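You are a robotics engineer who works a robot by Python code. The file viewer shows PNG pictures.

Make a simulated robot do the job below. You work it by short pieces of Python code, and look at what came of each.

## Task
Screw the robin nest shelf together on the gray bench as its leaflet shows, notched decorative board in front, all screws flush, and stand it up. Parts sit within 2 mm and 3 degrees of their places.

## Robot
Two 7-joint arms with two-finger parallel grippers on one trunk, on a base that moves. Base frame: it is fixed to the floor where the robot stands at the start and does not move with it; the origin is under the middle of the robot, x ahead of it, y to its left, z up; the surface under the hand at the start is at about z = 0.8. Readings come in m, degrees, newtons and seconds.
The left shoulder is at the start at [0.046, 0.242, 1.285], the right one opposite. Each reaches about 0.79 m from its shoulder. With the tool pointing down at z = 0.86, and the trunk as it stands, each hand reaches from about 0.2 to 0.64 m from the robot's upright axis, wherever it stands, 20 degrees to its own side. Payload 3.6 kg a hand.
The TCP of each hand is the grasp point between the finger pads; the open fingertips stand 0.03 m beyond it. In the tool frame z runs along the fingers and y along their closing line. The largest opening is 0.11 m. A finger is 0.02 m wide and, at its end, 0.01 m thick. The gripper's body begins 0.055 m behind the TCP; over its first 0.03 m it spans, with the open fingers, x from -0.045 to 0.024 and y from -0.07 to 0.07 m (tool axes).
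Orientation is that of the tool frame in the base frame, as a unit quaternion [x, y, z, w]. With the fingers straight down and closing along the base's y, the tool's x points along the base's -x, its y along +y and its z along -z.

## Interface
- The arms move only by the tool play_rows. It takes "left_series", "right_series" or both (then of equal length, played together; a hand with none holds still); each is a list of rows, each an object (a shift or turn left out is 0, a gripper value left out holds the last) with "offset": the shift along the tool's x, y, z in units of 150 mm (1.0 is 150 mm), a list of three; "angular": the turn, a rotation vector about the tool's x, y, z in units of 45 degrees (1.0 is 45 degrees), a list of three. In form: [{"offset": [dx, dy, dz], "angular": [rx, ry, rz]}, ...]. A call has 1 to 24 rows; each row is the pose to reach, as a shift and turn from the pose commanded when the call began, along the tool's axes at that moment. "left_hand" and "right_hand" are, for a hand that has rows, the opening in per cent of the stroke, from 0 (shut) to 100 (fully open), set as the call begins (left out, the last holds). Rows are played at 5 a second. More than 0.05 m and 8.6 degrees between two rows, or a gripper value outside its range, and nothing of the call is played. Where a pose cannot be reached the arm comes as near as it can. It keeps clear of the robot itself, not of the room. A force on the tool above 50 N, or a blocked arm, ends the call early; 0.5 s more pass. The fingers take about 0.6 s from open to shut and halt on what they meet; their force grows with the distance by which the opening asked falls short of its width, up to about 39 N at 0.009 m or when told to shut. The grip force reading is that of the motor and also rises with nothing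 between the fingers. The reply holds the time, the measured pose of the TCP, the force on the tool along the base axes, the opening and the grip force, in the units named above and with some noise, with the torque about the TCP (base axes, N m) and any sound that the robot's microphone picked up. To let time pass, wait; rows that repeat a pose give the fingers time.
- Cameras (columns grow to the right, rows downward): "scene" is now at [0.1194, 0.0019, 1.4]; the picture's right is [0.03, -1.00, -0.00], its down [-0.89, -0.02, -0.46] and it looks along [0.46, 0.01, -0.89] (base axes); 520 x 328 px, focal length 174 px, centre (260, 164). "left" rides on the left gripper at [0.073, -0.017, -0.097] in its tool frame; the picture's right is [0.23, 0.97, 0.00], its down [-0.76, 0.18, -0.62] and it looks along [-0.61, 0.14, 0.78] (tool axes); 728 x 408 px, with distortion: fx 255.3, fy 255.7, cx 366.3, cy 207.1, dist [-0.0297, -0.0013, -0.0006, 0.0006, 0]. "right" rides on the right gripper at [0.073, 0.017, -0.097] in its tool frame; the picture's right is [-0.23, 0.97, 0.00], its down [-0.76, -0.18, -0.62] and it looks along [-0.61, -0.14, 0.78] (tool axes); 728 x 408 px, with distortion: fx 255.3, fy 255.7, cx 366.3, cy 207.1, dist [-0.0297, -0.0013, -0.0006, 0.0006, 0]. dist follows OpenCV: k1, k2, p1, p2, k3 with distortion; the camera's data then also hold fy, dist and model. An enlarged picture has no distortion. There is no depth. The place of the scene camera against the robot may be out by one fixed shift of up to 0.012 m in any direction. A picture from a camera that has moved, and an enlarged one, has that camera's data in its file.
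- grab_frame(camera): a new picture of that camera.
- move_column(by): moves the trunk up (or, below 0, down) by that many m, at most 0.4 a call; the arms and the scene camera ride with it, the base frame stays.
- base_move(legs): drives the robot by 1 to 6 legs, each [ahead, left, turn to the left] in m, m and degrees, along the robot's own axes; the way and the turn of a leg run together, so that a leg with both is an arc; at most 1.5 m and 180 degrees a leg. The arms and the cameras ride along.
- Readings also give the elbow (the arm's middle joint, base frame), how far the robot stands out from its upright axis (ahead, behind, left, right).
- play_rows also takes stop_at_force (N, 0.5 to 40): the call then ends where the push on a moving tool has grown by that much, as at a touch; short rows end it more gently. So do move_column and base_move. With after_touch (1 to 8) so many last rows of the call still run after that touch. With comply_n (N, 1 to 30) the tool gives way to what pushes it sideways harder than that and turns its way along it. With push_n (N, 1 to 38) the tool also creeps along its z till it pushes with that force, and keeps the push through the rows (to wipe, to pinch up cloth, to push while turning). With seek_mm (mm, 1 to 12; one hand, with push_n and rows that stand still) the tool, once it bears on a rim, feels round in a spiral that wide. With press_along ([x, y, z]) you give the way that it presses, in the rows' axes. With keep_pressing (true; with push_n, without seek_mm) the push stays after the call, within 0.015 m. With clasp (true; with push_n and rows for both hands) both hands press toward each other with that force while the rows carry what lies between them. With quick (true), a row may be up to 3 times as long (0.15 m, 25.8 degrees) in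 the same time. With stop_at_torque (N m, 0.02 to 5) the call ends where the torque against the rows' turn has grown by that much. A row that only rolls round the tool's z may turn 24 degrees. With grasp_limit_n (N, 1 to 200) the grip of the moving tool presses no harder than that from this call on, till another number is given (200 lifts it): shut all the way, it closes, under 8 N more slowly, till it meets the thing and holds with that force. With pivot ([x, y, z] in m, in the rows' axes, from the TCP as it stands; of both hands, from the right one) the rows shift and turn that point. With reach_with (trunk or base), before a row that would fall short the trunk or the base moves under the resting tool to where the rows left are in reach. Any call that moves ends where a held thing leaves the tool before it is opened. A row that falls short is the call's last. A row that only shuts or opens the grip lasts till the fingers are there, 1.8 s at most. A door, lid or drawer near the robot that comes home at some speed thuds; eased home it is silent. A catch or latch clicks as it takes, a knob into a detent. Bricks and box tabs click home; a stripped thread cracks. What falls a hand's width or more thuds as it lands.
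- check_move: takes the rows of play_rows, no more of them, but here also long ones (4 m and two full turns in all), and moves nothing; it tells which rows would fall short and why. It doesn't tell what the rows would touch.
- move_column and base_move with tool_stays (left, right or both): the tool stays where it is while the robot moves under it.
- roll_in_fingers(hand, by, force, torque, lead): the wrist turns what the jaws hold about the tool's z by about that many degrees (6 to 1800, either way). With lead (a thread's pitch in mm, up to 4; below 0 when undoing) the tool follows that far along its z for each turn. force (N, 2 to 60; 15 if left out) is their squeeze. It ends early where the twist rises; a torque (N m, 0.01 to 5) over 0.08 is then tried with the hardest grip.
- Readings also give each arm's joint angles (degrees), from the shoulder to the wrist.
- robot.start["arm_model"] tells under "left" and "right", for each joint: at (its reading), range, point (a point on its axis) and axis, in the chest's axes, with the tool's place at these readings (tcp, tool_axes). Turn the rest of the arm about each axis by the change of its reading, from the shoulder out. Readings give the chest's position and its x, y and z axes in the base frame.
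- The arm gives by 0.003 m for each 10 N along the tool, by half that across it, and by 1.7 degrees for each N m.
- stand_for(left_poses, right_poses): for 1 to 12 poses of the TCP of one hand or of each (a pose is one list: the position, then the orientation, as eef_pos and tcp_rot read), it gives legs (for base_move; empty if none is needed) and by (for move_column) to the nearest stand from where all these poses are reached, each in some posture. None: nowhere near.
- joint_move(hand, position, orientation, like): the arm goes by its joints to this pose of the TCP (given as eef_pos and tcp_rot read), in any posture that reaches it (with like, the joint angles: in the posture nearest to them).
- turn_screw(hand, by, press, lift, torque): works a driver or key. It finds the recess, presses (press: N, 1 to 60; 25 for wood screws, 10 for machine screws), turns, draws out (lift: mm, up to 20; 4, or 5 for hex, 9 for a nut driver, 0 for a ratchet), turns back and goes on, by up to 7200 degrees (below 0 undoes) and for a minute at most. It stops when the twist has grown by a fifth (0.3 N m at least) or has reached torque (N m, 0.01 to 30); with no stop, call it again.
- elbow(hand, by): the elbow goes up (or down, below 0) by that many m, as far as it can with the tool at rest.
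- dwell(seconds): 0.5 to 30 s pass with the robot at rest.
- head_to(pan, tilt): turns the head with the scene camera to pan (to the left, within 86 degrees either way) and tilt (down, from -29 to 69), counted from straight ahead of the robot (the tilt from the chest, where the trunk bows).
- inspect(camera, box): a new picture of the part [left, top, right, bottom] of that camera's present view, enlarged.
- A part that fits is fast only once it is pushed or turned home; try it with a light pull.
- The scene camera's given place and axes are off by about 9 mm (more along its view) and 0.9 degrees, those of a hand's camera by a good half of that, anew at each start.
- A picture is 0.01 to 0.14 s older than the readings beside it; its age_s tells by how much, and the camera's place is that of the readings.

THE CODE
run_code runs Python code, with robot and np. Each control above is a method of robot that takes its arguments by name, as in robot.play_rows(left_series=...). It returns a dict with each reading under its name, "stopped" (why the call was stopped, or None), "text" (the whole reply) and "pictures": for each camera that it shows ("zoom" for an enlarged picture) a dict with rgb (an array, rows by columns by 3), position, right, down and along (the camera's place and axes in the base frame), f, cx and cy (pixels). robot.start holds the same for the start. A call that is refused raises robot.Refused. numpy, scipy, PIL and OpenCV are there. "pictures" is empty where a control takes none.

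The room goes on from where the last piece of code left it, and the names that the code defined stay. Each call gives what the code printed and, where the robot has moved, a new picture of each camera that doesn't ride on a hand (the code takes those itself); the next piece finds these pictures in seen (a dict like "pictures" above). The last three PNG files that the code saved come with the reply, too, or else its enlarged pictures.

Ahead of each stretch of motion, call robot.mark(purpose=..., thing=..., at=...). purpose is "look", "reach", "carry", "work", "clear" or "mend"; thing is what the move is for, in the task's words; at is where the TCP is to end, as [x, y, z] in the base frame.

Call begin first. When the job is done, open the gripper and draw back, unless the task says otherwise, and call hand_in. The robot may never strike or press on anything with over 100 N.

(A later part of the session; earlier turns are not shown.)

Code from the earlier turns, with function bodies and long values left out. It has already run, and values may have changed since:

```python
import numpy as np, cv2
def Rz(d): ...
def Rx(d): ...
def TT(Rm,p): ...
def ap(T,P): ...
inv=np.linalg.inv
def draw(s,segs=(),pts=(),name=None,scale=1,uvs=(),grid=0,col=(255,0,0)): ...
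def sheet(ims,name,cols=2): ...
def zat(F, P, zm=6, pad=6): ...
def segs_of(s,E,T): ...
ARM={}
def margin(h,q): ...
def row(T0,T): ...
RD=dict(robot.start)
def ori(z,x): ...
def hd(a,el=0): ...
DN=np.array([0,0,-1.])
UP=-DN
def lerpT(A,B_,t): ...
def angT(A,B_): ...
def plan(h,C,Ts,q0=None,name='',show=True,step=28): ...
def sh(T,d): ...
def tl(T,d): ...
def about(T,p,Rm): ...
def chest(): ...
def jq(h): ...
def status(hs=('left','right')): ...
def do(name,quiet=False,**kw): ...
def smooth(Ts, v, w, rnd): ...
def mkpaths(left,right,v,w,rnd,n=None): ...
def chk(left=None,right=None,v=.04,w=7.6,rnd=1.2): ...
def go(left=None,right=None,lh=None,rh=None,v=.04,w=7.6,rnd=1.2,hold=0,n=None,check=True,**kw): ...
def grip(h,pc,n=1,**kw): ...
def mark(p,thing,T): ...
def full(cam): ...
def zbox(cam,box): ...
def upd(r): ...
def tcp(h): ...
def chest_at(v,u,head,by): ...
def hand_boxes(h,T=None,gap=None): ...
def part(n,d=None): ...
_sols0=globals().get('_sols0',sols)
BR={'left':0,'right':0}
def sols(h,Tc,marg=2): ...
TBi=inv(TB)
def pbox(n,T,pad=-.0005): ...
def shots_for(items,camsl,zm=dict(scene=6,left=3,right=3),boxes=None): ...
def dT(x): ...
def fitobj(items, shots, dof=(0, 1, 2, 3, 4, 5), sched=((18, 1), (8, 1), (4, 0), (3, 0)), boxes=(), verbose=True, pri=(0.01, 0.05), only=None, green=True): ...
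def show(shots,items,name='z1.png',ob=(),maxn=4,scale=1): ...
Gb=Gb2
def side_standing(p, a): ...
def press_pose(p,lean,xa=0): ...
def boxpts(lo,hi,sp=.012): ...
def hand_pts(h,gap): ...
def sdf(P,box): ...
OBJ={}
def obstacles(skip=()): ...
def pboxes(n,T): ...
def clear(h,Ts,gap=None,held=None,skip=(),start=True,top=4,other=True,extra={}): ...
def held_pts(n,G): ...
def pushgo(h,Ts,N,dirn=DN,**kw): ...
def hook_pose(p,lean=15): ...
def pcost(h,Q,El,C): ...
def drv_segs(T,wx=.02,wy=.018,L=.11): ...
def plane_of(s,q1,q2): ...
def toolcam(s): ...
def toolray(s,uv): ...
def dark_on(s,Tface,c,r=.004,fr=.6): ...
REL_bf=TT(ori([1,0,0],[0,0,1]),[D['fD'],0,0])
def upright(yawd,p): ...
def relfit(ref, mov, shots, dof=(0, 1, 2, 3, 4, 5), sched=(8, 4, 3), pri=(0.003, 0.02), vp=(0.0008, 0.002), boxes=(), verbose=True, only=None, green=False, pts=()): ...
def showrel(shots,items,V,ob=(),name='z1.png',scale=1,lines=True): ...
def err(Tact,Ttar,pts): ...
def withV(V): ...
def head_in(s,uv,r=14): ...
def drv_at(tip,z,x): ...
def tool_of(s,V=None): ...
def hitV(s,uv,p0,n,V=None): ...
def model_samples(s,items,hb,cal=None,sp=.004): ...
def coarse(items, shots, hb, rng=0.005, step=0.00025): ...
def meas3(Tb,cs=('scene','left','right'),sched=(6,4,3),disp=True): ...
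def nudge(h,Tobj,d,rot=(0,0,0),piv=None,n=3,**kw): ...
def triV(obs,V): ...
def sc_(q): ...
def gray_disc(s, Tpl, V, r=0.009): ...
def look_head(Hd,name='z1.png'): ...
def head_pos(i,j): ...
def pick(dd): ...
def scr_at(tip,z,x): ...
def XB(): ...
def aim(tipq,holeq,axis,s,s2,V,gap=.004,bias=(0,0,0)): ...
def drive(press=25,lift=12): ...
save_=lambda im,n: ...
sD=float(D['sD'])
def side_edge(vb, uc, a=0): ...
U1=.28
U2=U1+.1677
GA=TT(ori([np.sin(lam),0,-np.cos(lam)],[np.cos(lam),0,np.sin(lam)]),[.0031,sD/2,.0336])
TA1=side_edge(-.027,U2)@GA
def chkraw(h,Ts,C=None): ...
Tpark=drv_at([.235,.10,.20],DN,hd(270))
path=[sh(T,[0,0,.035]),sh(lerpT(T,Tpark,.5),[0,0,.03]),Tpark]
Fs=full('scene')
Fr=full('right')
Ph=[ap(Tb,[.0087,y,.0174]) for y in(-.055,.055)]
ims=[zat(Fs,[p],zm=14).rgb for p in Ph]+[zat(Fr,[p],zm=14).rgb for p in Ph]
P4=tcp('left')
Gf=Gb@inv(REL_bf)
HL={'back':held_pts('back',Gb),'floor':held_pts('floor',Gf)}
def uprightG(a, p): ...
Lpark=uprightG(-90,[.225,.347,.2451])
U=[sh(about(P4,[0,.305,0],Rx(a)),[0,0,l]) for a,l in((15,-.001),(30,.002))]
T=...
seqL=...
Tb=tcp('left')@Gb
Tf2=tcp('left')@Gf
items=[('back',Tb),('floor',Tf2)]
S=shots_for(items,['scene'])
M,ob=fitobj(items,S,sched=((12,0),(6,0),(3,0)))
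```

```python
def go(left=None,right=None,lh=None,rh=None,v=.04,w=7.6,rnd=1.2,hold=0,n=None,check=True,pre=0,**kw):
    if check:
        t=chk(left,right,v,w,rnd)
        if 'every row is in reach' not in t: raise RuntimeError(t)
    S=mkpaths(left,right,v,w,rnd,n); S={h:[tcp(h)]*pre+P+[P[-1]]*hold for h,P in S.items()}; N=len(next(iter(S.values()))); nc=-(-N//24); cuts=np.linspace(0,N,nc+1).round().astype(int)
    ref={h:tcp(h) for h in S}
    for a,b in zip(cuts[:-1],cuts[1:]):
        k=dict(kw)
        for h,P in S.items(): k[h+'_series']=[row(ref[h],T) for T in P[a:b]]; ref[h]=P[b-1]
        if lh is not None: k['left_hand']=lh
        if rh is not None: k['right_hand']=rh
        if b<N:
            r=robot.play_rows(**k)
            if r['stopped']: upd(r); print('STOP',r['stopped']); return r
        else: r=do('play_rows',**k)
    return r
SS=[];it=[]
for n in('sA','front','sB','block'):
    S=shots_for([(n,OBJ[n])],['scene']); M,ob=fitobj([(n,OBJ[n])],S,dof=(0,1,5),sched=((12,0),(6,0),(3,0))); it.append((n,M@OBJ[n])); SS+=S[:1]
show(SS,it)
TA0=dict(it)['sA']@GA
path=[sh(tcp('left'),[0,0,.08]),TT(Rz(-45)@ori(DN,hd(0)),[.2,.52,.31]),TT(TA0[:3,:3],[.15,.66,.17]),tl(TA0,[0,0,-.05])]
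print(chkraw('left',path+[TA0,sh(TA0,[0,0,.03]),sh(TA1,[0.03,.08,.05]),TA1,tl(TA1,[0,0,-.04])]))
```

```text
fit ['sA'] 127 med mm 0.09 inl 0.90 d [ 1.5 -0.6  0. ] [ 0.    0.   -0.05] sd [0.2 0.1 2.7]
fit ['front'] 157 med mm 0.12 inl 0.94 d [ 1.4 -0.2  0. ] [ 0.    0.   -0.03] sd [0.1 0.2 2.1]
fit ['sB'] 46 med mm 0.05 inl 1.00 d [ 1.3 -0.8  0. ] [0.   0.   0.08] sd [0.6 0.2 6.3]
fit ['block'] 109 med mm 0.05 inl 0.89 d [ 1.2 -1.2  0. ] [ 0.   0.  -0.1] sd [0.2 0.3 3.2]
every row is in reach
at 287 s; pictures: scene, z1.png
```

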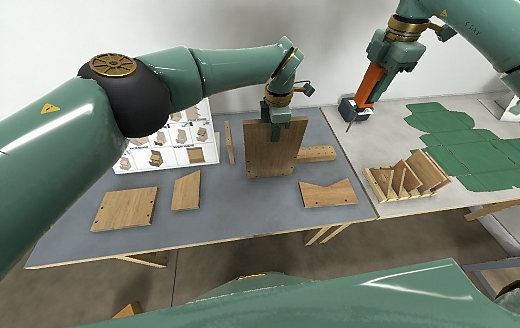

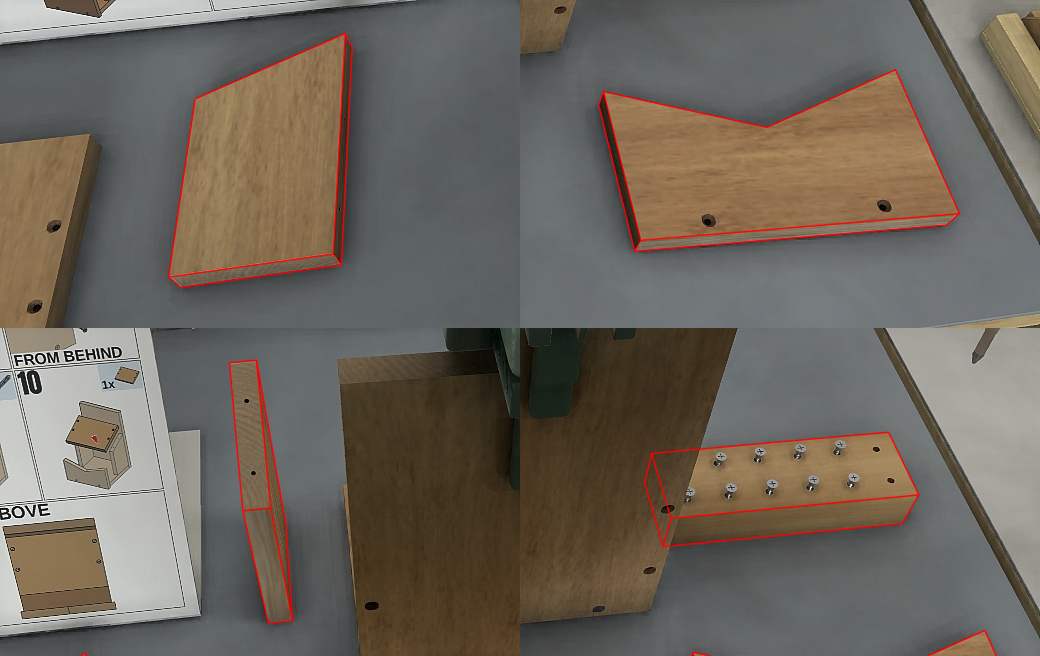

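```python
T=tcp('left'); Ts=about(T,[.235,.256,0],Rx(-.8))
go(left=[Ts],n=3,check=False); status(['left'])
OBJ['back']=tcp('left')@Gb; OBJ['floor']=tcp('left')@Gf
TA0=sh(OBJ['sA'],[.0005,-.0003,0])@GA
path=[sh(tcp('left'),[0,0,.085]),TT(Rz(-45)@ori(DN,hd(0)),[.2,.52,.31]),TT(TA0[:3,:3],[.13,.665,.17]),tl(TA0,[0,0,-.035])]
clear('left',path,gap=.11,top=5)
mark('clear','back and floor',path[0]); go(left=path[:1],lh=100,pre=2,v=.035)
mark('reach','side board',TA0); go(left=path[1:]); status(['left'])
Fl=full('left'); S=shots_for([('sA',OBJ['sA'])],['left']); M,ob=fitobj([('sA',OBJ['sA'])],S,sched=((18,0),(8,0),(4,0),(3,0))); show(S,[('sA',M@OBJ['sA'])],ob=ob); save_(Fl.rgb,'z2.png')
print((inv(M@OBJ['sA'])@tcp('left')).round(4)); print(tl(GA,[0,0,-.035]).round(4))
```

```text
l p [0.2256 0.3479 0.2466] z [ 0.     0.003 -1.   ] x [-0.006 -1.    -0.003] F [0.9 0.3 0.3] M [-0.46 -0.22 -0.02] gap 0.0173 39.6 q [  95  -17 -105   45 -108   95  -58]
clear l ['body-back 15@0.00', 'fing-sA 20@1.00', 'fing-sA2 21@1.00', 'fing-back 29@0.27', 'fing-bench 35@1.00']
l p [0.1121 0.6753 0.0674] z [ 0.349 -0.    -0.937] x [0.937 0.013 0.349] F [ 0.3 -0.4  0.2] M [-0.02  0.04  0.03] gap 0.11 0.0 q [  87   42 -134  116 -164   62   88]
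fit ['sA'] 65 med mm 0.01 inl 1.00 d [-0.2 -1.   0.1] [-0.07  0.01  0.12] sd [ 0.4  0.3  1.4 60.8 22.   7.1]
[[ 0.9371 -0.0068  0.3489 -0.0066]
 [-0.0053 -1.     -0.0054  0.0498]
 [ 0.3489  0.0032 -0.9372  0.067 ]
 [ 0.      0.      0.      1.    ]]
[[ 0.9397  0.      0.342  -0.0089]
 [ 0.     -1.      0.      0.0474]
 [ 0.342   0.     -0.9397  0.0665]
 [ 0.      0.      0.      1.    ]]
at 294 s; pictures: scene, z1.png, z2.png
```

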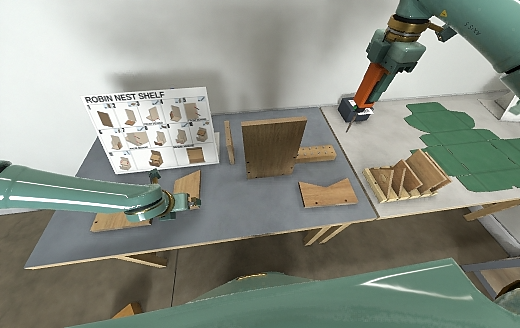

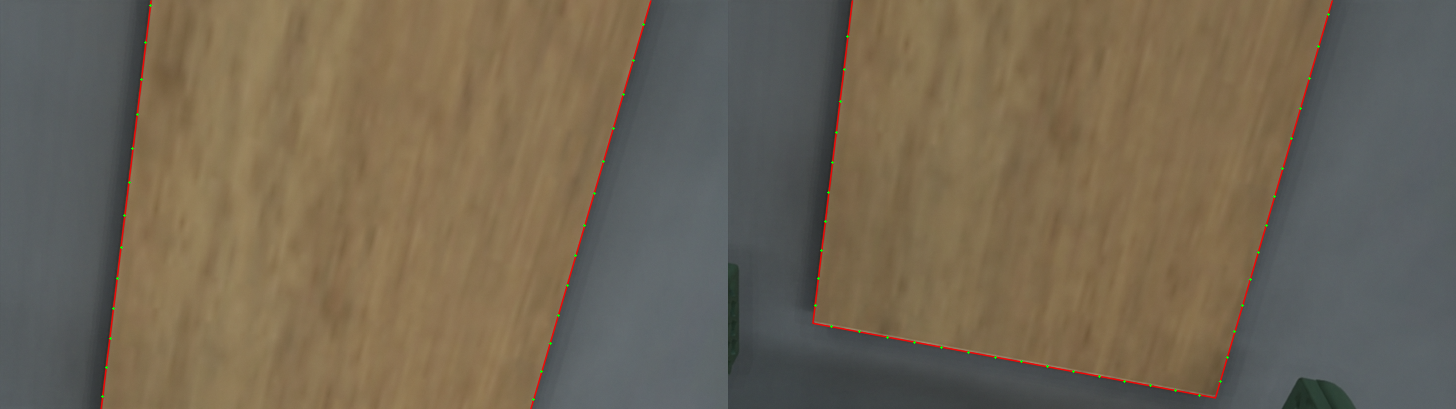

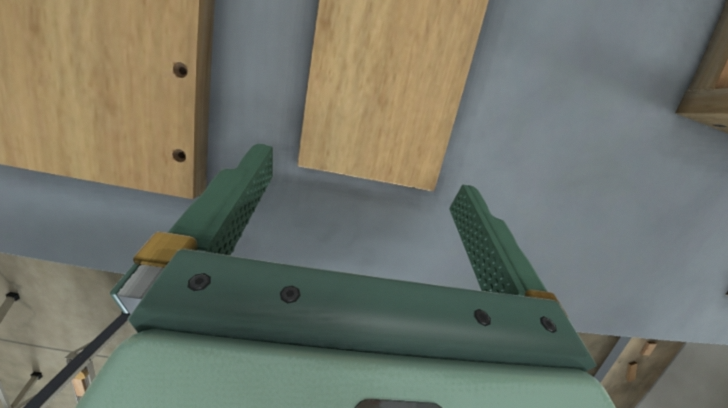

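```python
TsA=M@OBJ['sA']; TA0=TsA@GA
r=go(left=[TA0],v=.012,stop_at_force=4); status(['left'])
if not r['stopped']:
    grip('left',0); status(['left'])
    S=shots_for([('sA',TsA)],['left','scene']); M2,ob=fitobj([('sA',TsA)],[s for s in S if s.cam=='left'],sched=((18,0),(8,0),(4,0),(3,0))); TsA=M2@TsA; show(S,[('sA',TsA)],ob=ob)
    GsA=inv(tcp('left'))@TsA; print(inv(GsA).round(4))
```

```text
l p [0.1235 0.6734 0.0334] z [ 0.337  0.005 -0.942] x [0.941 0.019 0.337] F [ 0.1 -0.3 -0.3] M [-0.01  0.02 -0.05] gap 0.11 0.0 q [  81   39 -130  108 -164   59   86]
l p [0.1239 0.673  0.0338] z [ 0.337  0.005 -0.941] x [0.941 0.018 0.337] F [-1.1 -0.1  1.2] M [ 0.16 -0.    0.04] gap 0.0944 38.7 q [  81   39 -130  108 -163   59   86]
fit ['sA'] 48 med mm 0.01 inl 1.00 d [0.5 0.2 0.6] [ 0.04 -0.1   0.06] sd [ 0.6  0.4  0.9 45.9 29.3 11.7]
[[ 0.942  -0.0008  0.3355  0.0047]
 [-0.0004 -1.     -0.0011  0.0473]
 [ 0.3355  0.0009 -0.942   0.033 ]
 [ 0.      0.      0.      1.    ]]
at 297 s; pictures: scene, z1.png
```

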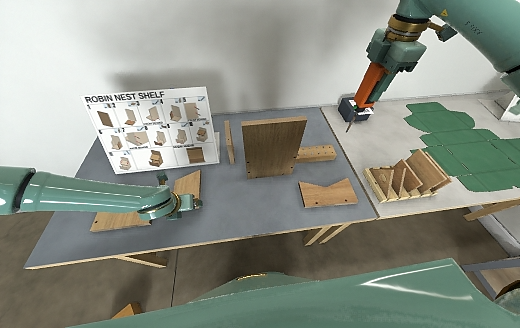

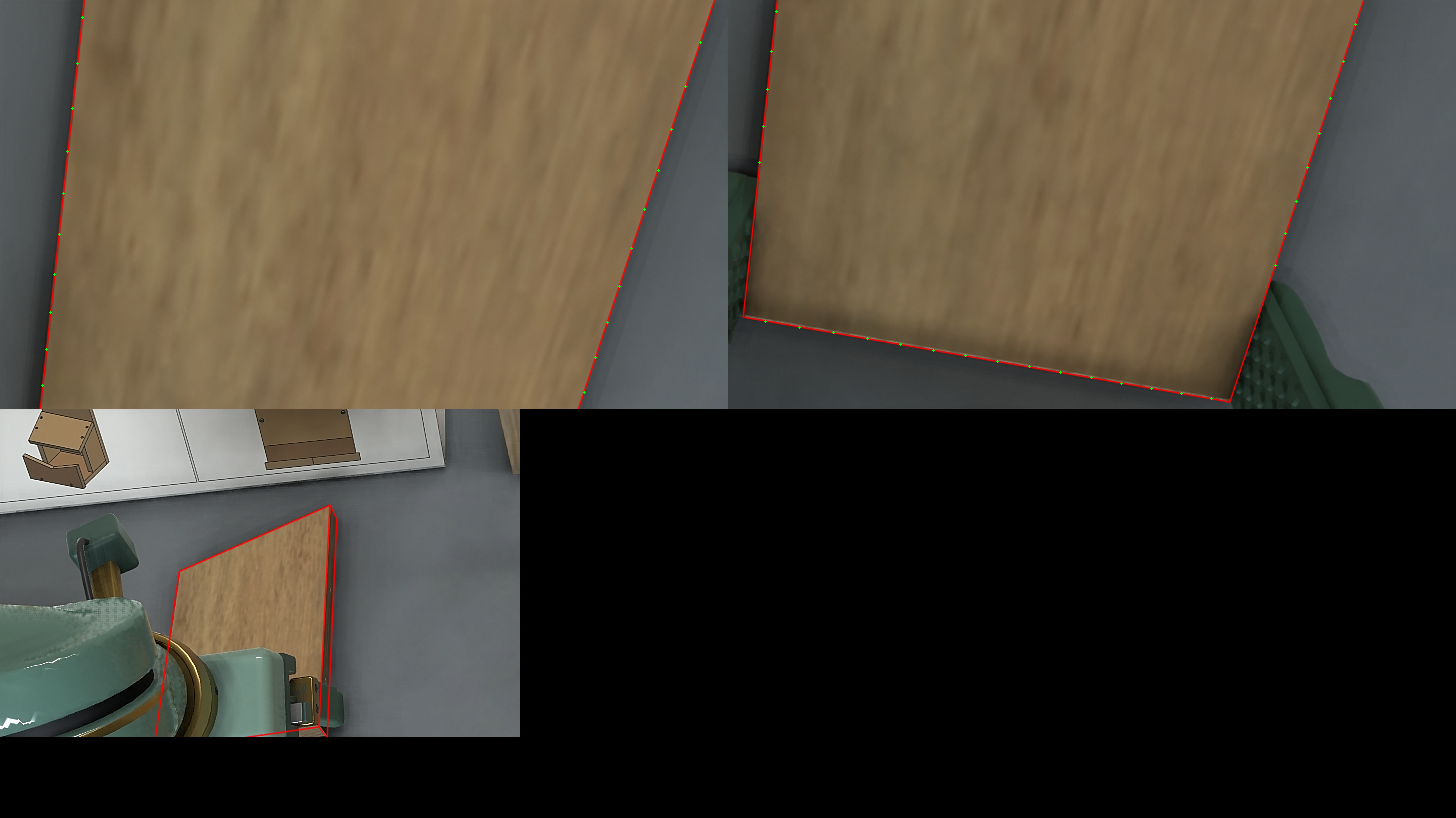

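```python
OBJ.pop('sA',None); T=tcp('left')
TsA1=side_edge(-.029,U2); TA1=TsA1@inv(GsA)
mid=lerpT(T,TA1,.55); mid[:3,3]=[.02,.58,.135]
path=[sh(T,[0,0,.04]),mid,sh(TA1,[-.004,0,.05]),sh(TA1,[-.004,0,.012])]
HA={'side':held_pts('sA',GsA)}
clear('left',path[:],held=HA,top=6); clear('left',[TA1],gap=.11,start=False)
mark('carry','side board',TA1); r=go(left=path,v=.035,w=7); status(['left'])
Ts=tcp('left')@GsA; err(Ts,TsA1,[[0,sD,0],[.122,sD,0],[0,0,0]])
S=shots_for([('sA',Ts)],['left','scene']); 
for cam in('left','scene'):
    M2,ob=fitobj([('sA',Ts)],[s for s in S if s.cam==cam],sched=((18,0),(8,0),(4,0),(3,0))); err(M2@Ts,TsA1,[[0,sD,0],[.122,sD,0],[0,0,0]])
show(S,[('sA',M2@Ts)],ob=ob)
```

```text
clear l ['side-bench 1@0.00', 'side-apron 1@0.00', 'fing-bench 2@0.00', 'fing-apron 2@0.00', 'cam-bench 23@1.00', 'cam-apron 23@1.00']
clear l ['fing-bench 5@0.00', 'cam-bench 11@0.00', 'cam-apron 11@0.00', 'body-bench 20@0.00']
l p [-0.03    0.4728  0.0597] z [ 0.338 -0.941 -0.006] x [0.941 0.338 0.   ] F [ 0.2  0.  -0.1] M [0.04 0.08 0.01] gap 0.0943 38.9 q [  18   39  -86   94 -141  -38   92]
off mm [[-5.7, 1.2, 11.9], [-5.7, 1.5, 11.6], [-5.4, 0.5, 11.9]] rot deg [0.38 0.15 0.18]
fit ['sA'] 48 med mm 0.01 inl 1.00 d [ 0.1 -0.4 -0.2] [-0.68 -0.01 -0.13] sd [ 0.6  0.9  0.5 47.  11.6 29.3]
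off mm [[-5.5, 0.4, 11.8], [-5.5, 0.5, 11.6], [-5.3, 0.9, 11.8]] rot deg [-0.31  0.14  0.05]
fit ['sA'] 93 med mm 0.04 inl 0.99 d [ 4.7  1.7 -5.9] [-0.05  1.83 -0.16] sd [  3.8   0.5   7.2  10.7 118.8   3.6]
off mm [[-2.5, 3.1, 8.3], [-2.6, 3.1, 4.1], [0.8, 2.5, 8.3]] rot deg [0.33 1.98 0.01]
at 301 s; pictures: scene, z1.png
```

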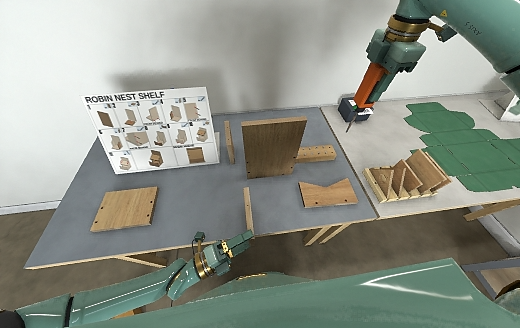

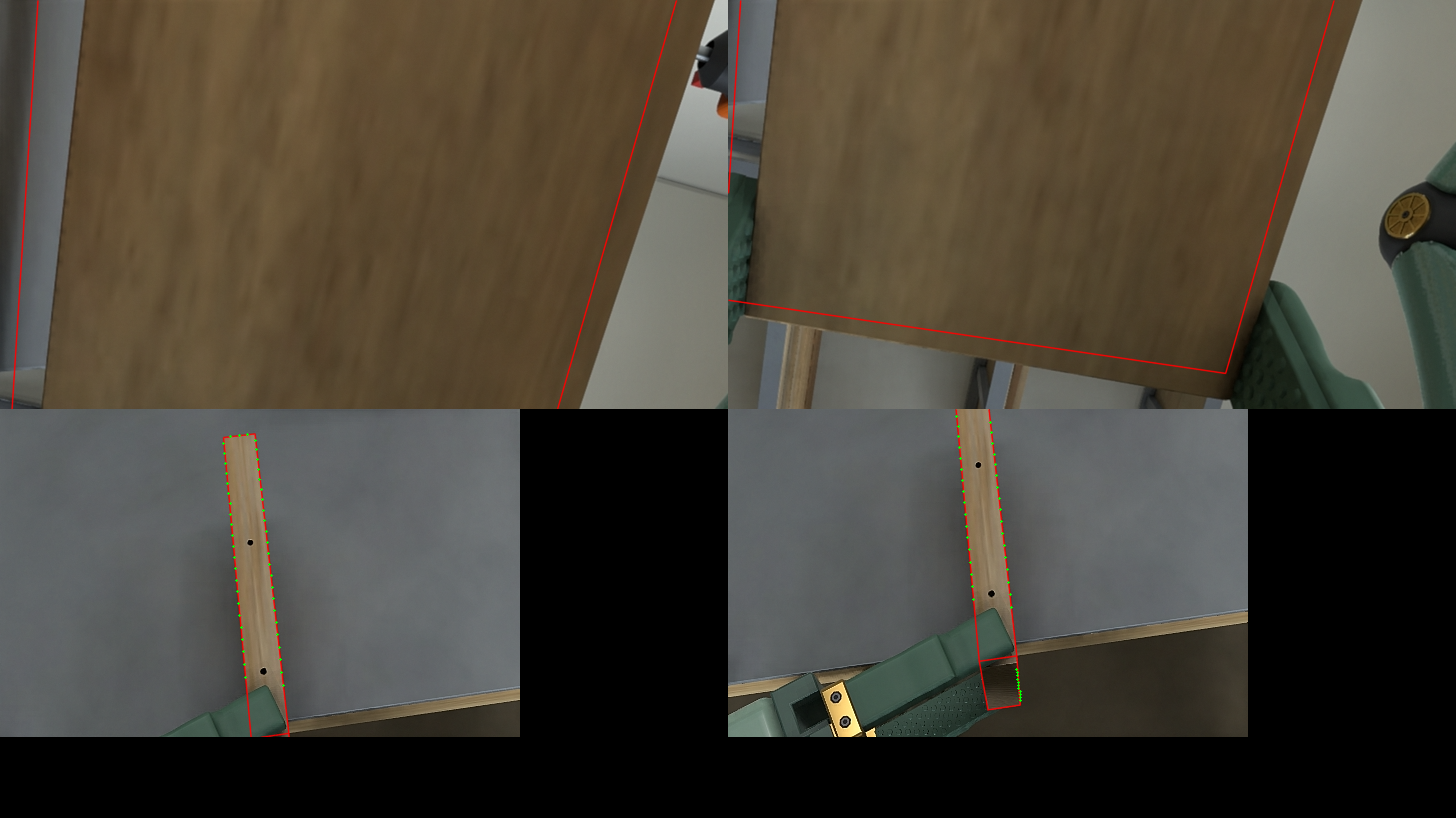

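```python
T=tcp('left')
r=go(left=[sh(T,[.0035,0,-.006]),sh(T,[.0035,0,-.0145])],v=.003,rnd=0,check=False,stop_at_force=2); status(['left'])
Ts=tcp('left')@GsA; err(Ts,TsA1,[[0,sD,0],[.122,sD,0],[0,0,0]])
Fs=full('scene'); Fl=full('left'); z=zat(Fs,[[0,U2,0.02]],zm=8); draw(z,segs_of(z,part('sA'),Ts),name='z1.png',scale=1.5); save_(Fl.rgb,'z2.png')
```

```text
[play_rows] t=302.7 STOP: stopped in row 6 (left hand): the force on the tool changed by as much as was asked; the commanded pose now lies on the row's line, as far along as the tool got stopped in row 6 (left hand): the force on the tool changed by as much as was asked; the commanded pose now lies on the row's line, as far along as the tool got
l p [-0.0247  0.4719  0.0498] z [ 0.339 -0.941  0.003] x [0.941 0.339 0.003] F [ 0.2 -0.6 -1.3] M [0.05 0.07 0.03] gap 0.0943 39.0 q [  19   37  -86   90 -141  -40   94]
off mm [[-0.1, -0.1, 2.2], [-0.1, 0.3, 2.6], [-0.4, -0.0, 2.2]] rot deg [-0.06 -0.18  0.21]
at 303 s; pictures: scene, z1.png, z2.png
```

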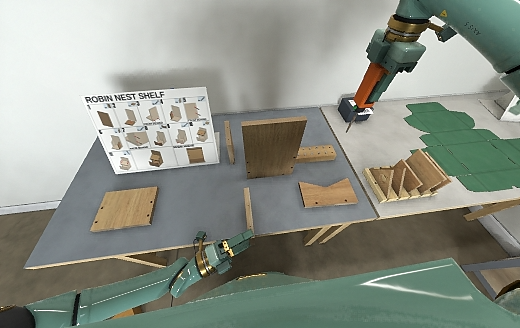

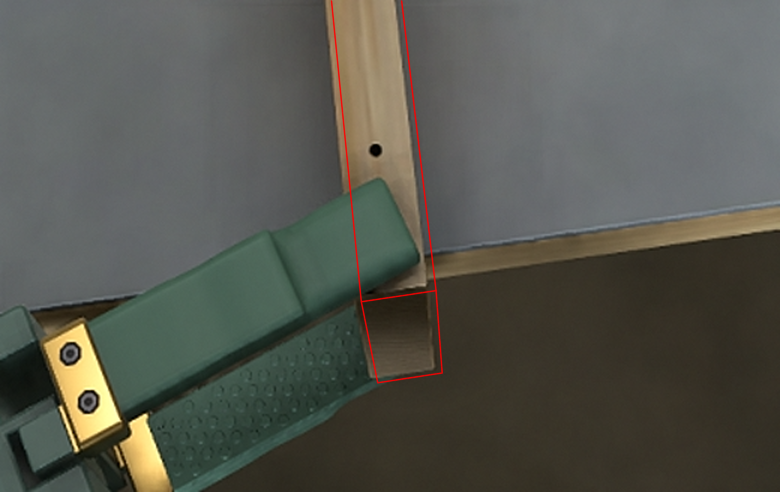

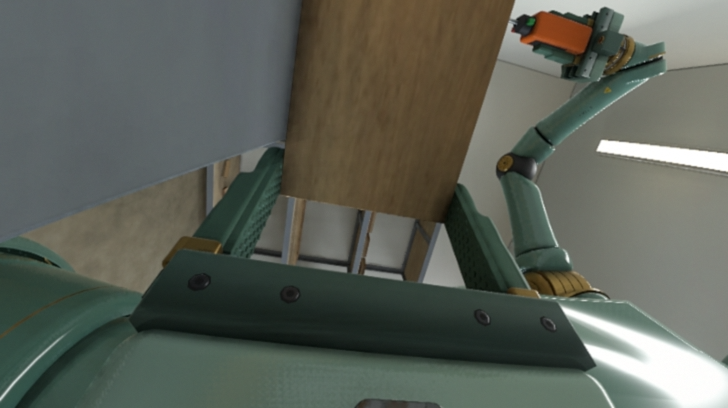

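```python
z=zbox('left',[250,110,330,175]); z2=zbox('left',[260,0,340,65])
sheet([draw(z,segs_of(z,part('sA'),Ts)),z.rgb,z2.rgb],'z1.png')
for s in(z,): print(s.proj(np.array([[0,U2+.0087,0],[0,U2+.05,0],[0,U2-.0087,0]])))
```

```text
[[308.3603 189.6202]
 [130.9618 248.1886]
 [354.4696 174.3971]]
at 303 s; pictures: z1.png
```

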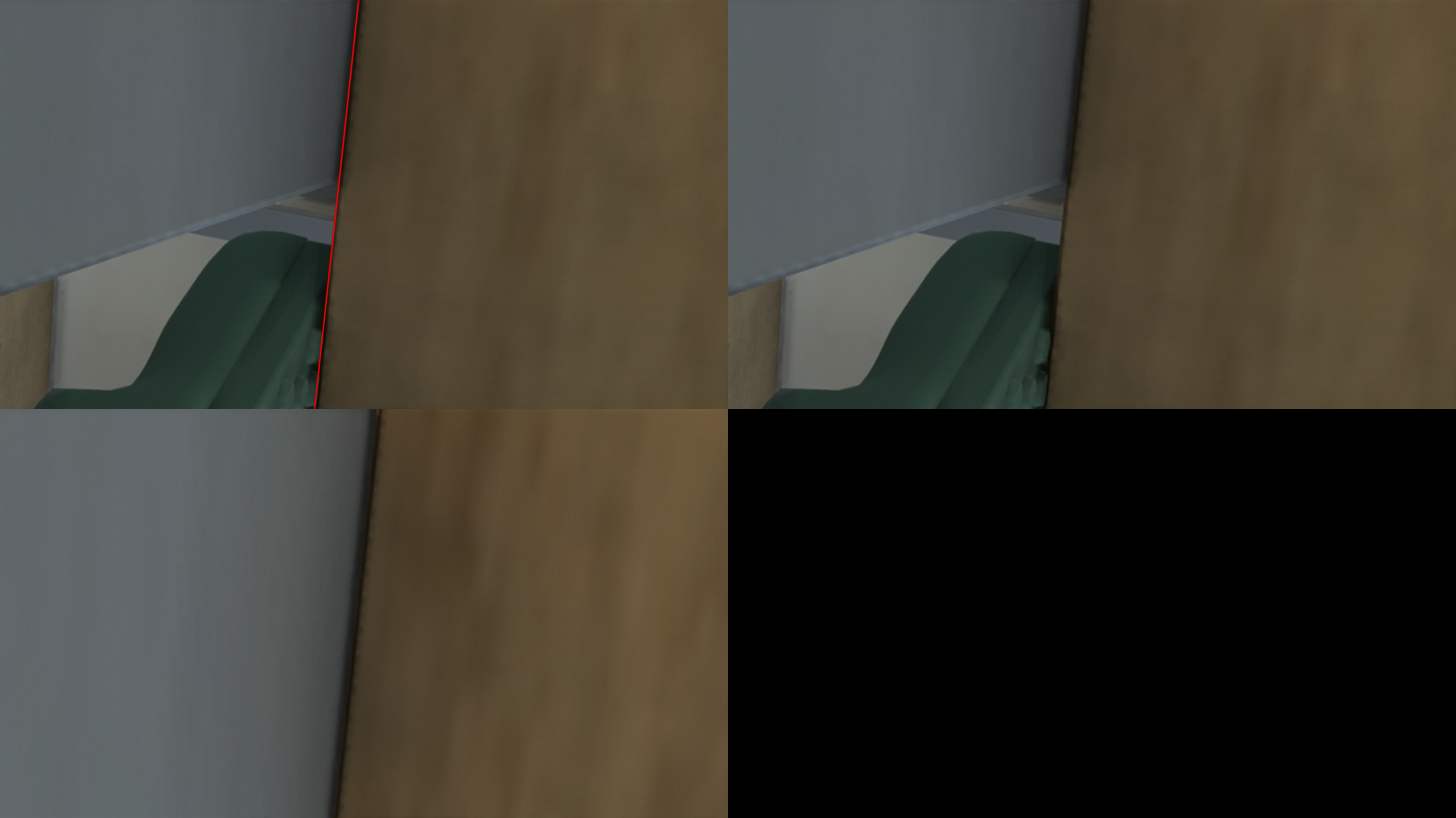

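```python
OBJ['sA']=side_edge(-.029,U2)
T=tcp('left'); TsB=sh(OBJ['sB'],[.0006,-.0004,0])
def inside(x,y,ang): # TCP in a side's frame, thickness grip; tool z at ang from -x toward -y ; camera on the +y side (or +x side)
    a=np.radians(ang); z=np.array([-np.cos(a),-np.sin(a),0]); return TT(ori(z,[-np.sin(a),np.cos(a),0]),[x,y,.0087])
GB1=inside(.113,.068,15); TB1=TsB@GB1; print(TB1.round(3))
TsB2=side_standing([.10,.60,0],-90); TB1b=TsB2@GB1; print(TB1b.round(3))
GB2=TT(ori([-np.sin(np.radians(5)),np.cos(np.radians(5)),0],[1,0,0]),[.088,.02,.0087]); TB2=TsB2@GB2; print(TB2.round(3))
TsB3=side_edge(-.029,U1); TB3=TsB3@GB2; print(TB3.round(3))
w1=tl(T,[0,0,-.04]); w2=TT(ori(hd(-60,-35),hd(-110,20)),[.03,.56,.16]); w2=lerpT(w1,TB1,.4); w2[:3,3]=[.07,.57,.17]
pathB=[w1,w2,tl(TB1,[0,0,-.085]),tl(TB1,[0,0,-.06])]
print(angT(w1,TB1), w2.round(2))
rest=[TB1,sh(TB1,[0,0,.015]),TT(Rz(30)@TB1[:3,:3],[.17,.57,.135]),TB1b,tl(TB1b,[0,0,-.07]),TT(ori(hd(-90,-50),UP),[.1,.68,.2]),tl(TB2,[0,0,-.06]),TB2,sh(TB2,[0,0,.04]),sh(TB3,[0,.15,.13]),sh(TB3,[0,0,.1]),TB3]
print(chkraw('left',pathB+rest))
BR['left']=0; p=plan('left',chest(),[T]+pathB,jq('left'),'toB'); print(p[::3].round(0))
BR['left']=1; p=plan('left',chest(),[pathB[-1]]+rest,None,'B'); print(p[::6].round(0)); BR['left']=0
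```

```text
[[-0.965 -0.002  0.262  0.329]
 [-0.002  1.    -0.     0.497]
 [-0.262 -0.001 -0.965  0.113]
 [ 0.     0.     0.     1.   ]]
[[ 0.    -1.    -0.     0.1  ]
 [-0.966 -0.     0.259  0.579]
 [-0.259  0.    -0.966  0.113]
 [ 0.     0.     0.     1.   ]]
[[ 0.    -1.     0.     0.1  ]
 [-0.087 -0.    -0.996  0.627]
 [ 0.996  0.    -0.087  0.088]
 [ 0.     0.     0.     1.   ]]
[[ 0.996  0.    -0.087  0.059]
 [ 0.    -1.     0.     0.28 ]
 [-0.087  0.    -0.996  0.075]
 [ 0.     0.     0.     1.   ]]
155.67444723458334 [[ 0.23  0.53  0.82  0.07]
 [ 0.74  0.45 -0.5   0.57]
 [-0.63  0.72 -0.29  0.17]
 [ 0.    0.    0.    1.  ]]
every row is in reach
toB          l [  20   37  -88   90 -139  -41   93] -> [ 71   6 -74  60  80 -95  80] cost 14 marg 13 elb [-0.16  0.86  0.23] [0.06 0.7  0.37] wr(ch) [ 0.52  0.04 -0.1 ]
[[  20.   37.  -88.   90. -139.  -41.   93.]
 [  30.   44. -104.   97. -114.  -51.   84.]
 [  41.   48. -113.  112.  -77.  -58.   76.]
 [  46.   53. -110.  127.  -44.  -64.   70.]
 [  53.   47. -103.  130.   -6.  -77.   73.]
 [  58.   36.  -91.  122.   29.  -90.   79.]
 [  63.   26.  -81.  105.   57.  -97.   85.]
 [  70.   13.  -76.   78.   78.  -99.   86.]]
B l no solution at 64 / 66 [0.059 0.28  0.1  ] L=0.554
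Traceback (most recent call last):
  File "code119", line 15, in <module>
    BR['left']=1; p=plan('left',chest(),[pathB[-1]]+rest,None,'B'); print(p[::6].round(0)); BR['left']=0
                                                                          ~^^^^^
TypeError: 'NoneType' object is not subscriptable
at 303 s; pictures: scene
```

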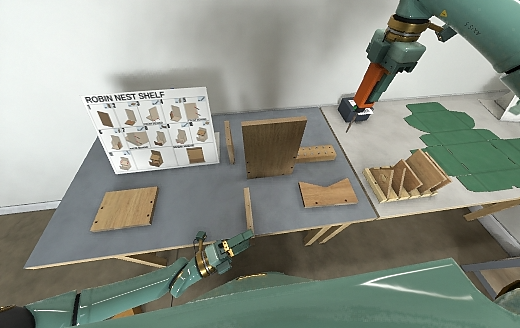

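```python
BR['left']=0
clear('left',pathB,gap=.11,top=6); clear('left',[TB1],gap=.04,start=False,top=6)
mark('clear','side board',w1); go(left=[w1],lh=100,pre=3,v=.025,check=False)
mark('reach','side board',TB1); go(left=pathB[1:],lh=38); status(['left'])
S=shots_for([('sB',TsB)],['left']); M,ob=fitobj([('sB',TsB)],S,dof=(0,1,2,5),sched=((18,0),(8,0),(4,0),(3,0)))
S2=shots_for([('sA',OBJ['sA'])],['scene']); M2,ob2=fitobj([('sA',OBJ['sA'])],S2,dof=(0,1,5),sched=((18,0),(8,0),(4,0),(3,0)))
show(S+S2,[('sB',M@TsB),('sA',M2@OBJ['sA'])],ob=ob+ob2); save_(full('left').rgb,'z2.png')
```

```text
clear l ['body-back -5@0.83', 'fing-back -2@0.87', 'fing-bench 5@0.00', 'fing-sA 5@0.00', 'fing-sA2 10@0.01', 'cam-bench 14@0.01']
clear l ['fing-sB 11@0.00', 'fing-sB1 11@0.00', 'wrist-back 18@0.00', 'cam-back 19@0.00', 'fing-leaflet 31@0.00', 'body-sB1 31@0.00']
l p [0.3146 0.4964 0.1712] z [ 0.261  0.002 -0.965] x [-0.965 -0.003 -0.261] F [0.1 0.7 0.6] M [-0.   -0.04  0.  ] gap 0.0415 0.0 q [  50  -14  -21   59   37 -114   62]
fit ['sB'] 71 med mm 0.05 inl 0.99 d [-0.2  0.5 -0.8] [0.   0.   0.11] sd [1.1 0.4 1.8 6.3]
fit ['sA'] 134 med mm 0.07 inl 0.95 d [1.5 1.9 0. ] [0.   0.   0.04] sd [0.5 0.1 2.3]
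at 310 s; pictures: scene, z1.png, z2.png
```

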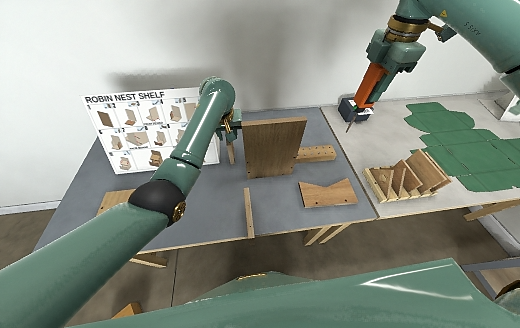

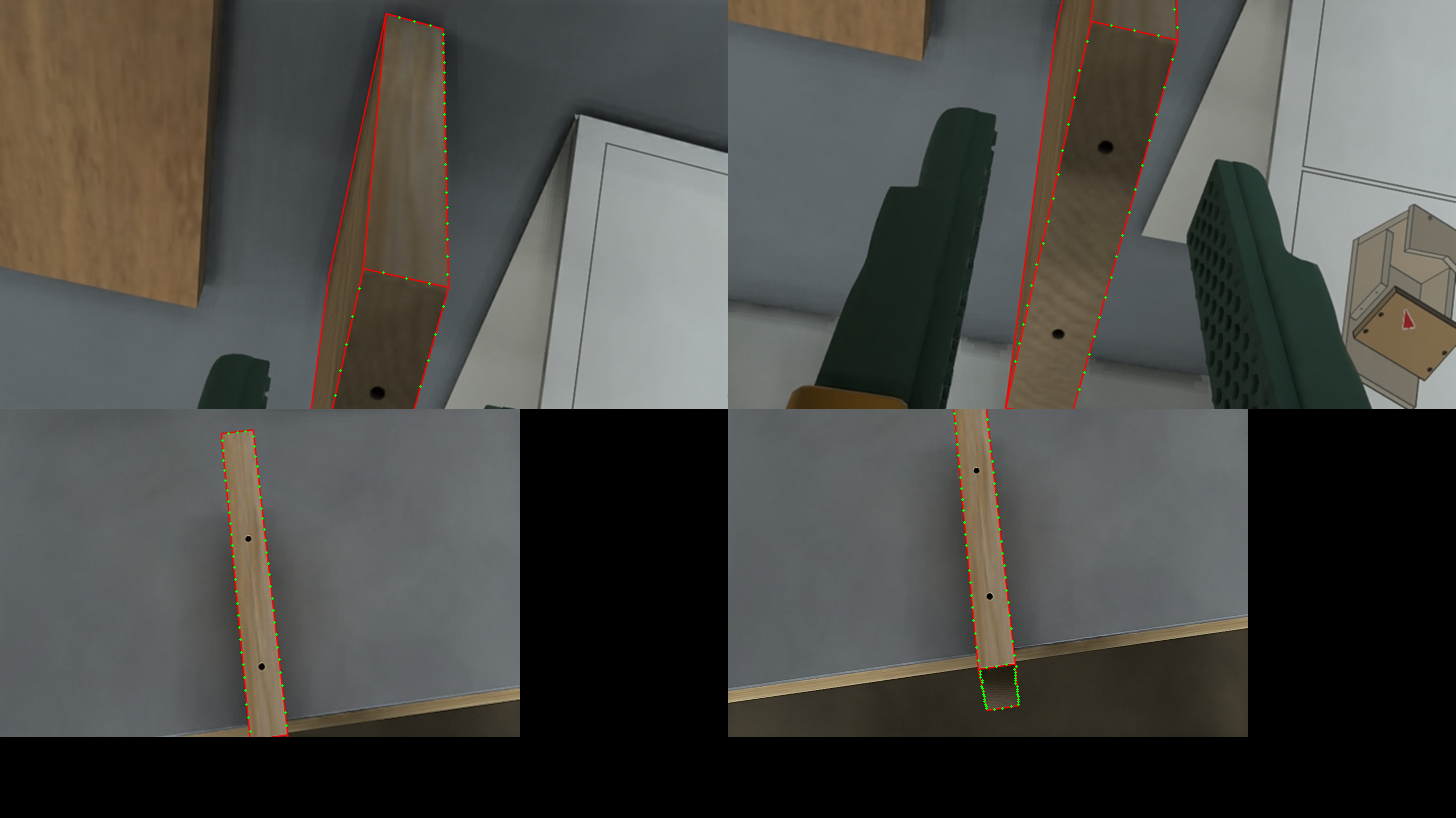

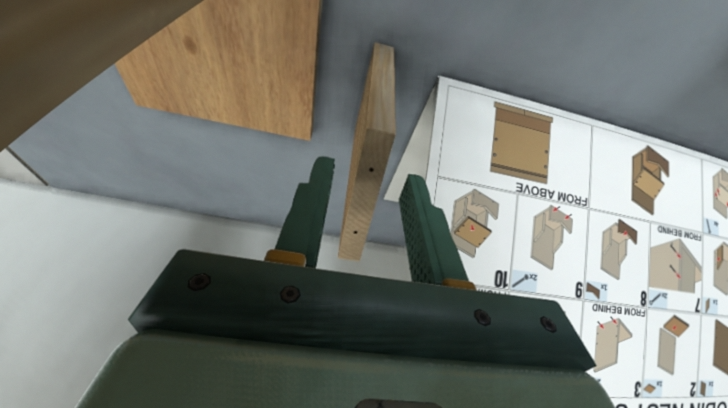

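```python
def clear(h,Ts,gap=None,held=None,skip=(),start=True,top=4,other=True,extra={},frm=0):
    gap=RD[h+'_finger_gap'] if gap is None else gap; pts=hand_pts(h,gap); pts.update(held or {}); ob=obstacles(skip); ob.update(extra)
    if other:
        oh='left' if h=='right' else 'right'
        for i,b in enumerate(hand_boxes(oh)+[(tcp(oh),[.05,-.04,-.13],[.1,.04,-.085]),(tcp(oh),[-.05,-.05,-.24],[.05,.05,-.1])]+(XB() if h=='left' and HASDRV[0] else [])): ob[f'{oh}{i}']=b
    P=smooth(([tcp(h)] if start else [])+list(Ts),.04,7.6,1.2)[::3] if (start or len(Ts)>1) else []
    P=P+[Ts[-1]]; res={}
    for i,T in enumerate(P):
        if i<frm*len(P): continue
        for a,p in pts.items():
            Q=ap(T,p)
            for b,box in ob.items():
                if b=='apron' and Q[:,2].min()>-.02: continue
                d=sdf(Q,box).min()
                if d<res.get((a,b),(9,))[0]: res[a,b]=(d,i/max(1,len(P)-1))
    print('clear',h[0],[f'{a}-{b} {d*1e3:.0f}@{t:.2f}' for (a,b),(d,t) in sorted(res.items(),key=lambda x:x[1][0])[:top]])
    return min(d for d,t in res.values())
HASDRV=[True]
OBJ['sA']=M2@OBJ['sA']; TsB=sh(M@TsB,[0,0,.0004]); OBJ['sB']=TsB
items=[('back',OBJ['back']),('floor',OBJ['floor'])]
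S=shots_for(items,['scene']); M,ob=fitobj(items,S,dof=(0,1,5),sched=((12,0),(6,0),(3,0))); show(S,[(n,M@T) for n,T in items],ob=ob)
TB1=TsB@GB1; HB={'side':held_pts('sB',inv(GB1))}
TB1b=side_standing([.10,.615,0],-90)@GB1
pathC=[sh(TB1,[0,.004,.014]),sh(TB1,[-.06,.025,.02]),TT(Rz(15)@TB1[:3,:3],[.17,.56,.133]),sh(TB1b,[.01,0,.018]),sh(TB1b,[0,0,.004])]
clear('left',[TB1]+pathC,gap=.018,held=HB,skip=('sB',),start=False,top=7); print(chkraw('left',[TB1]+pathC))
```

```text
fit ['back', 'floor'] 171 med mm 0.30 inl 0.57 d [-0.5  1.2  0. ] [0.   0.   0.41] sd [0.2 0.3 4.1]
clear l ['side-bench -1@0.00', 'side-leaflet 13@0.16', 'body-back 15@0.08', 'wrist-back 18@0.00', 'cam-back 19@0.00', 'fing-leaflet 40@0.02', 'side-floor 46@0.00']
left hand would fall short: row 5, 6 (row 5: joint 3, 7 at its end (1 is at the shoulder); short by 0.027 m and 28.0 degrees; the last pose is in reach with the trunk moved by -0.05 m; with reach_with the robot looks for a place from which the rows are in reach)
at 310 s; pictures: scene, z1.png
```

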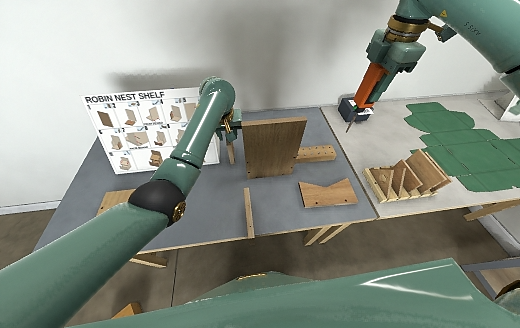

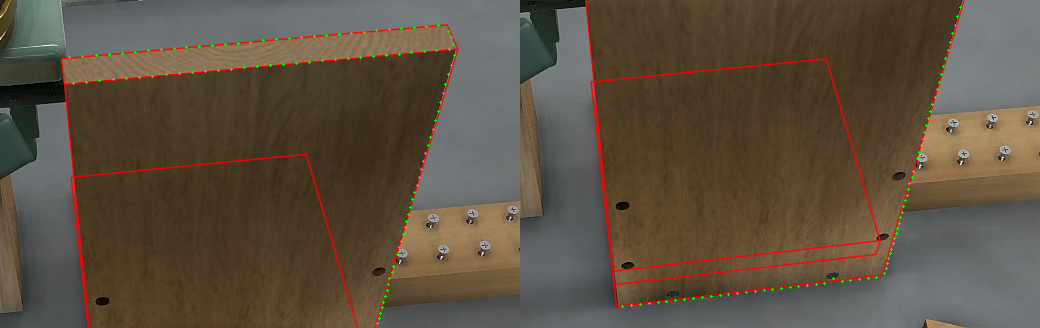

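```python
def chainB(v,u,a):
    Tst=side_standing([v,u,0],-180+a); Tb1=Tst@GB1; Tb2=Tst@GB2
    pc=[sh(TB1,[0,.004,.014]),sh(TB1,[-.06,.022,.02]),TT(Rz(15)@TB1[:3,:3],[.18,.56,.133]),sh(Tb1,[.005,0,.018]),Tb1]
    mid=lerpT(tl(Tb1,[0,0,-.07]),tl(Tb2,[0,0,-.06]),.5); mid[:3,3]=ap(Tst,[.2,-.03,.0087])
    pd=[tl(Tb1,[0,0,-.07]),mid,tl(Tb2,[0,0,-.06]),Tb2]
    m2=lerpT(Tb2,TB3,.6); m2[:3,3]=[.06,.45,.22]
    pe=[sh(Tb2,[0,0,.05]),m2,sh(TB3,[0,0,.1]),TB3]
    return Tst,pc,pd,pe
for v,u,a in((.1,.615,70),(.1,.615,60),(.13,.66,90),(.13,.66,75),(.15,.70,90),(.1,.615,45)):
    Tst,pc,pd,pe=chainB(v,u,a); print(v,u,a,chkraw('left',[TB1]+pc+pd+pe)[:230])
Tst,pc,pd,pe=chainB(.13,.66,75)
p=plan('left',chest(),[tcp('left'),TB1]+pc+pd+pe[:-1],jq('left'),'B'); print(p[::4].round(0))
```

```text
0.1 0.615 70 left hand would fall short: row 5, 6, 7, 8, 9, 10, 11, 12, 13, 14 (row 5: the arm would meet the robot's body; short by 0.018 m and 11.0 degrees; another posture of the arm reaches the last pose; with reach_with the robot looks fo
0.1 0.615 60 left hand would fall short: row 5, 7, 8, 9, 10, 11, 12, 13, 14 (row 5: the arm would meet the robot's body; short by 0.008 m and 4.0 degrees; another posture of the arm reaches the last pose; with reach_with the robot looks for a 
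0.13 0.66 90 left hand would fall short: row 5, 6, 7, 8, 12, 13, 14 (row 5: joint 3, 7 at its end (1 is at the shoulder); short by 0.024 m and 20.0 degrees; another posture of the arm reaches the last pose; with reach_with the robot looks for 
0.13 0.66 75 left hand would fall short: row 5, 7, 8, 9, 10, 11, 12, 13, 14 (row 5: the arm would meet the robot's body; short by 0.013 m and 9.0 degrees; another posture of the arm reaches the last pose; with reach_with the robot looks for a 
0.15 0.7 90 left hand would fall short: row 7, 8, 9, 10, 11, 12, 13, 14 (row 7: the arm would meet the robot's body; short by 0.057 m and 0.0 degrees; another posture of the arm reaches the last pose; with reach_with the robot looks for a pla
0.1 0.615 45 left hand would fall short: row 7, 8, 9, 10, 11, 12, 13, 14 (row 7: the arm would meet the robot's body; short by 0.047 m and 0.0 degrees; another posture of the arm reaches the last pose; with reach_with the robot looks for a pla
B l no solution at 37 / 60 [0.153 0.744 0.093] L=0.620
Traceback (most recent call last):
  File "code122", line 12, in <module>
    p=plan('left',chest(),[tcp('left'),TB1]+pc+pd+pe[:-1],jq('left'),'B'); print(p[::4].round(0))
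                                                                                 ~^^^^^
TypeError: 'NoneType' object is not subscriptable
at 310 s; pictures: scene
```

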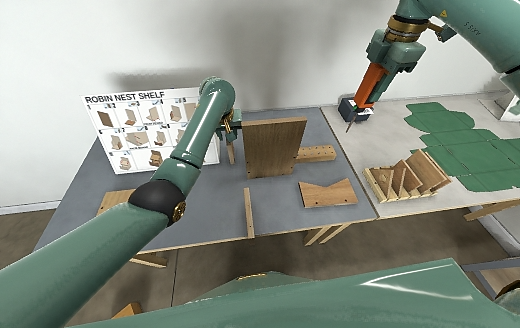

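```python
C=chest()
for v,u,a in((.1,.615,90),(.08,.63,90),(.1,.63,100),(.19,.62,-180+1e-3)):
    Tst,pc,pd,pe=chainB(v,u,a)
    if a<0: pc=pc[:2]+[TT(Rz(-45)@TB1[:3,:3],[.2,.58,.135]),TT(Rz(-110)@TB1[:3,:3],[.18,.6,.135])]+pc[3:]
    print(v,u,a)
    for br in(-1,):
        BR['left']=br; p=plan('left',C,[TB1]+pc+pd+pe,None,'B')
        if p is not None: print(p[::7].round(0).astype(int).tolist())
BR['left']=0
Q,E=_sols0('left',inv(C)@tcp('left')); m=Q[:,5]<0; print(np.c_[Q[m][::4].round(0),ap(C,E[m][::4]).round(3)]); print(ap(TBi,RD['left_elbow']))
```

```text
0.1 0.615 90
B l no solution at 61 / 63 [0.059 0.28  0.1  ] L=0.554
0.08 0.63 90
B l no solution at 61 / 63 [0.059 0.28  0.1  ] L=0.554
0.1 0.63 100
B l no solution at 59 / 61 [0.059 0.28  0.1  ] L=0.554
0.19 0.62 -179.999
B l no solution at 67 / 69 [0.059 0.28  0.1  ] L=0.554
[[  48.     -20.      -9.      59.      24.    -112.      54.      -0.004    0.587    0.302]
 [  50.     -14.     -19.      59.      35.    -113.      61.       0.005    0.611    0.301]
 [  52.      -9.     -29.      59.      46.    -113.      67.       0.015    0.634    0.305]
 [  55.      -5.     -39.      59.      55.    -111.      71.       0.027    0.655    0.315]
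 [  59.      -1.     -50.      59.      63.    -107.      75.       0.038    0.673    0.329]
 [  64.       3.     -61.      59.      71.    -102.      78.       0.049    0.688    0.346]
 [  69.       5.     -71.      59.      78.     -97.      80.       0.059    0.699    0.368]
 [  75.       6.     -83.      59.      85.     -90.      81.       0.068    0.704    0.391]
 [  81.       7.     -94.      59.      92.     -83.      81.       0.075    0.705    0.415]
 [  86.       6.    -105.      59.      99.     -76.      80.       0.08     0.701    0.44 ]
 [  92.       4.    -116.      59.     106.     -68.      79.       0.083    0.692    0.464]
 [  96.       1.    -127.      59.     114.     -61.      76.       0.083    0.679    0.486]
 [ 101.      -3.    -137.      59.     124.     -54.      72.       0.082    0.662    0.505]]
[0.0059 0.6143 0.3012]
at 310 s; pictures: none, as the robot has not moved
```

```python
def rbest(C,T,br=-1,h='right'):
    BR[h]=br; Q,E=sols(h,inv(C)@T); BR['left']=0
    if not len(Q): return 'none L=%.3f'%np.linalg.norm(ap(inv(C)@T,[0,0,-.19])-ARM[h]['pt'][1])
    c=pcost(h,Q,E,C); i=c.argmin(); return f'{Q[i].round(0).astype(int).tolist()} m{margin(h,Q[i]):.0f}'
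for b in((-.272,.62,0,0),(-.272,.66,0,0),(-.25,.66,0,0),(-.25,.66,0,.03),(-.26,.62,10,0),(-.26,.58,20,0)):
    C=chest_at(*b); print(b)
    for nm,T in(('s1 low',scr_at([.026,.449,.13],DN,hd(270))),('s2 low',scr_at([.026,.617,.13],DN,hd(270))),('s2 low in',drv_at([.026,.617,.112],DN,hd(270))),('s2 up',scr_at([.091,.617,.13],DN,hd(270))),('blk14',drv_at(head_pos(1,4),DN,hd(270))),('blk02',drv_at(head_pos(0,2),DN,hd(270)))):
        print('   ',nm,rbest(C,T))
```

```text
(-0.272, 0.62, 0, 0)
    s1 low [122, 47, -110, 139, 130, -92, 24] m5
    s2 low [111, 14, -97, 120, 131, -95, 43] m24
    s2 low in [104, 13, -101, 121, 121, -93, 45] m23
    s2 up [104, 15, -93, 108, 132, -104, 36] m32
    blk14 [90, 39, -102, 43, 126, -93, -59] m38
    blk02 [91, 48, -104, 47, 127, -91, -64] m37
(-0.272, 0.66, 0, 0)
    s1 low [123, 57, -112, 141, 131, -96, 19] m3
    s2 low [116, 21, -102, 126, 131, -89, 38] m18
    s2 low in [106, 20, -103, 127, 120, -91, 42] m17
    s2 up [106, 22, -96, 114, 132, -102, 32] m30
    blk14 [89, 38, -101, 31, 129, -94, -68] m29
    blk02 [88, 45, -99, 33, 127, -94, -74] m31
(-0.25, 0.66, 0, 0)
    s1 low none L=0.237
    s2 low [118, 20, -103, 130, 130, -86, 41] m14
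    s2 low in [106, 19, -103, 131, 119, -90, 47] m13
    s2 up [111, 22, -99, 118, 131, -97, 33] m26
    blk14 [91, 46, -104, 47, 126, -92, -62] m38
    blk02 [91, 52, -105, 47, 127, -91, -69] m37
(-0.25, 0.66, 0, 0.03)
    s1 low none L=0.241
    s2 low [111, 19, -105, 129, 124, -86, 42] m15
    s2 low in [94, 20, -100, 129, 114, -98, 48] m15
    s2 up [109, 21, -104, 117, 126, -90, 30] m27
    blk14 [84, 41, -100, 39, 125, -89, -67] m37
    blk02 [84, 48, -101, 40, 126, -89, -73] m38
(-0.26, 0.62, 10, 0)
    s1 low none L=0.212
    s2 low [119, 22, -104, 131, 130, -86, 49] m13
    s2 low in [106, 21, -104, 131, 119, -90, 55] m13
    s2 up [112, 26, -100, 120, 131, -96, 41] m24
    blk14 [96, 63, -110, 67, 124, -87, -52] m37
    blk02 [66, 70, -65, 67, 114, -102, -53] m50
(-0.26, 0.58, 20, 0)
    s1 low none L=0.184
    s2 low [120, 24, -105, 132, 130, -85, 58] m12
    s2 low in [107, 23, -105, 132, 119, -89, 64] m12
    s2 up [116, 29, -105, 123, 131, -91, 47] m21
    blk14 [28, 69, -18, 82, 109, -116, -32] m48
    blk02 [7, 68, 9, 83, 108, -121, -38] m43
at 310 s; pictures: none, as the robot has not moved
```

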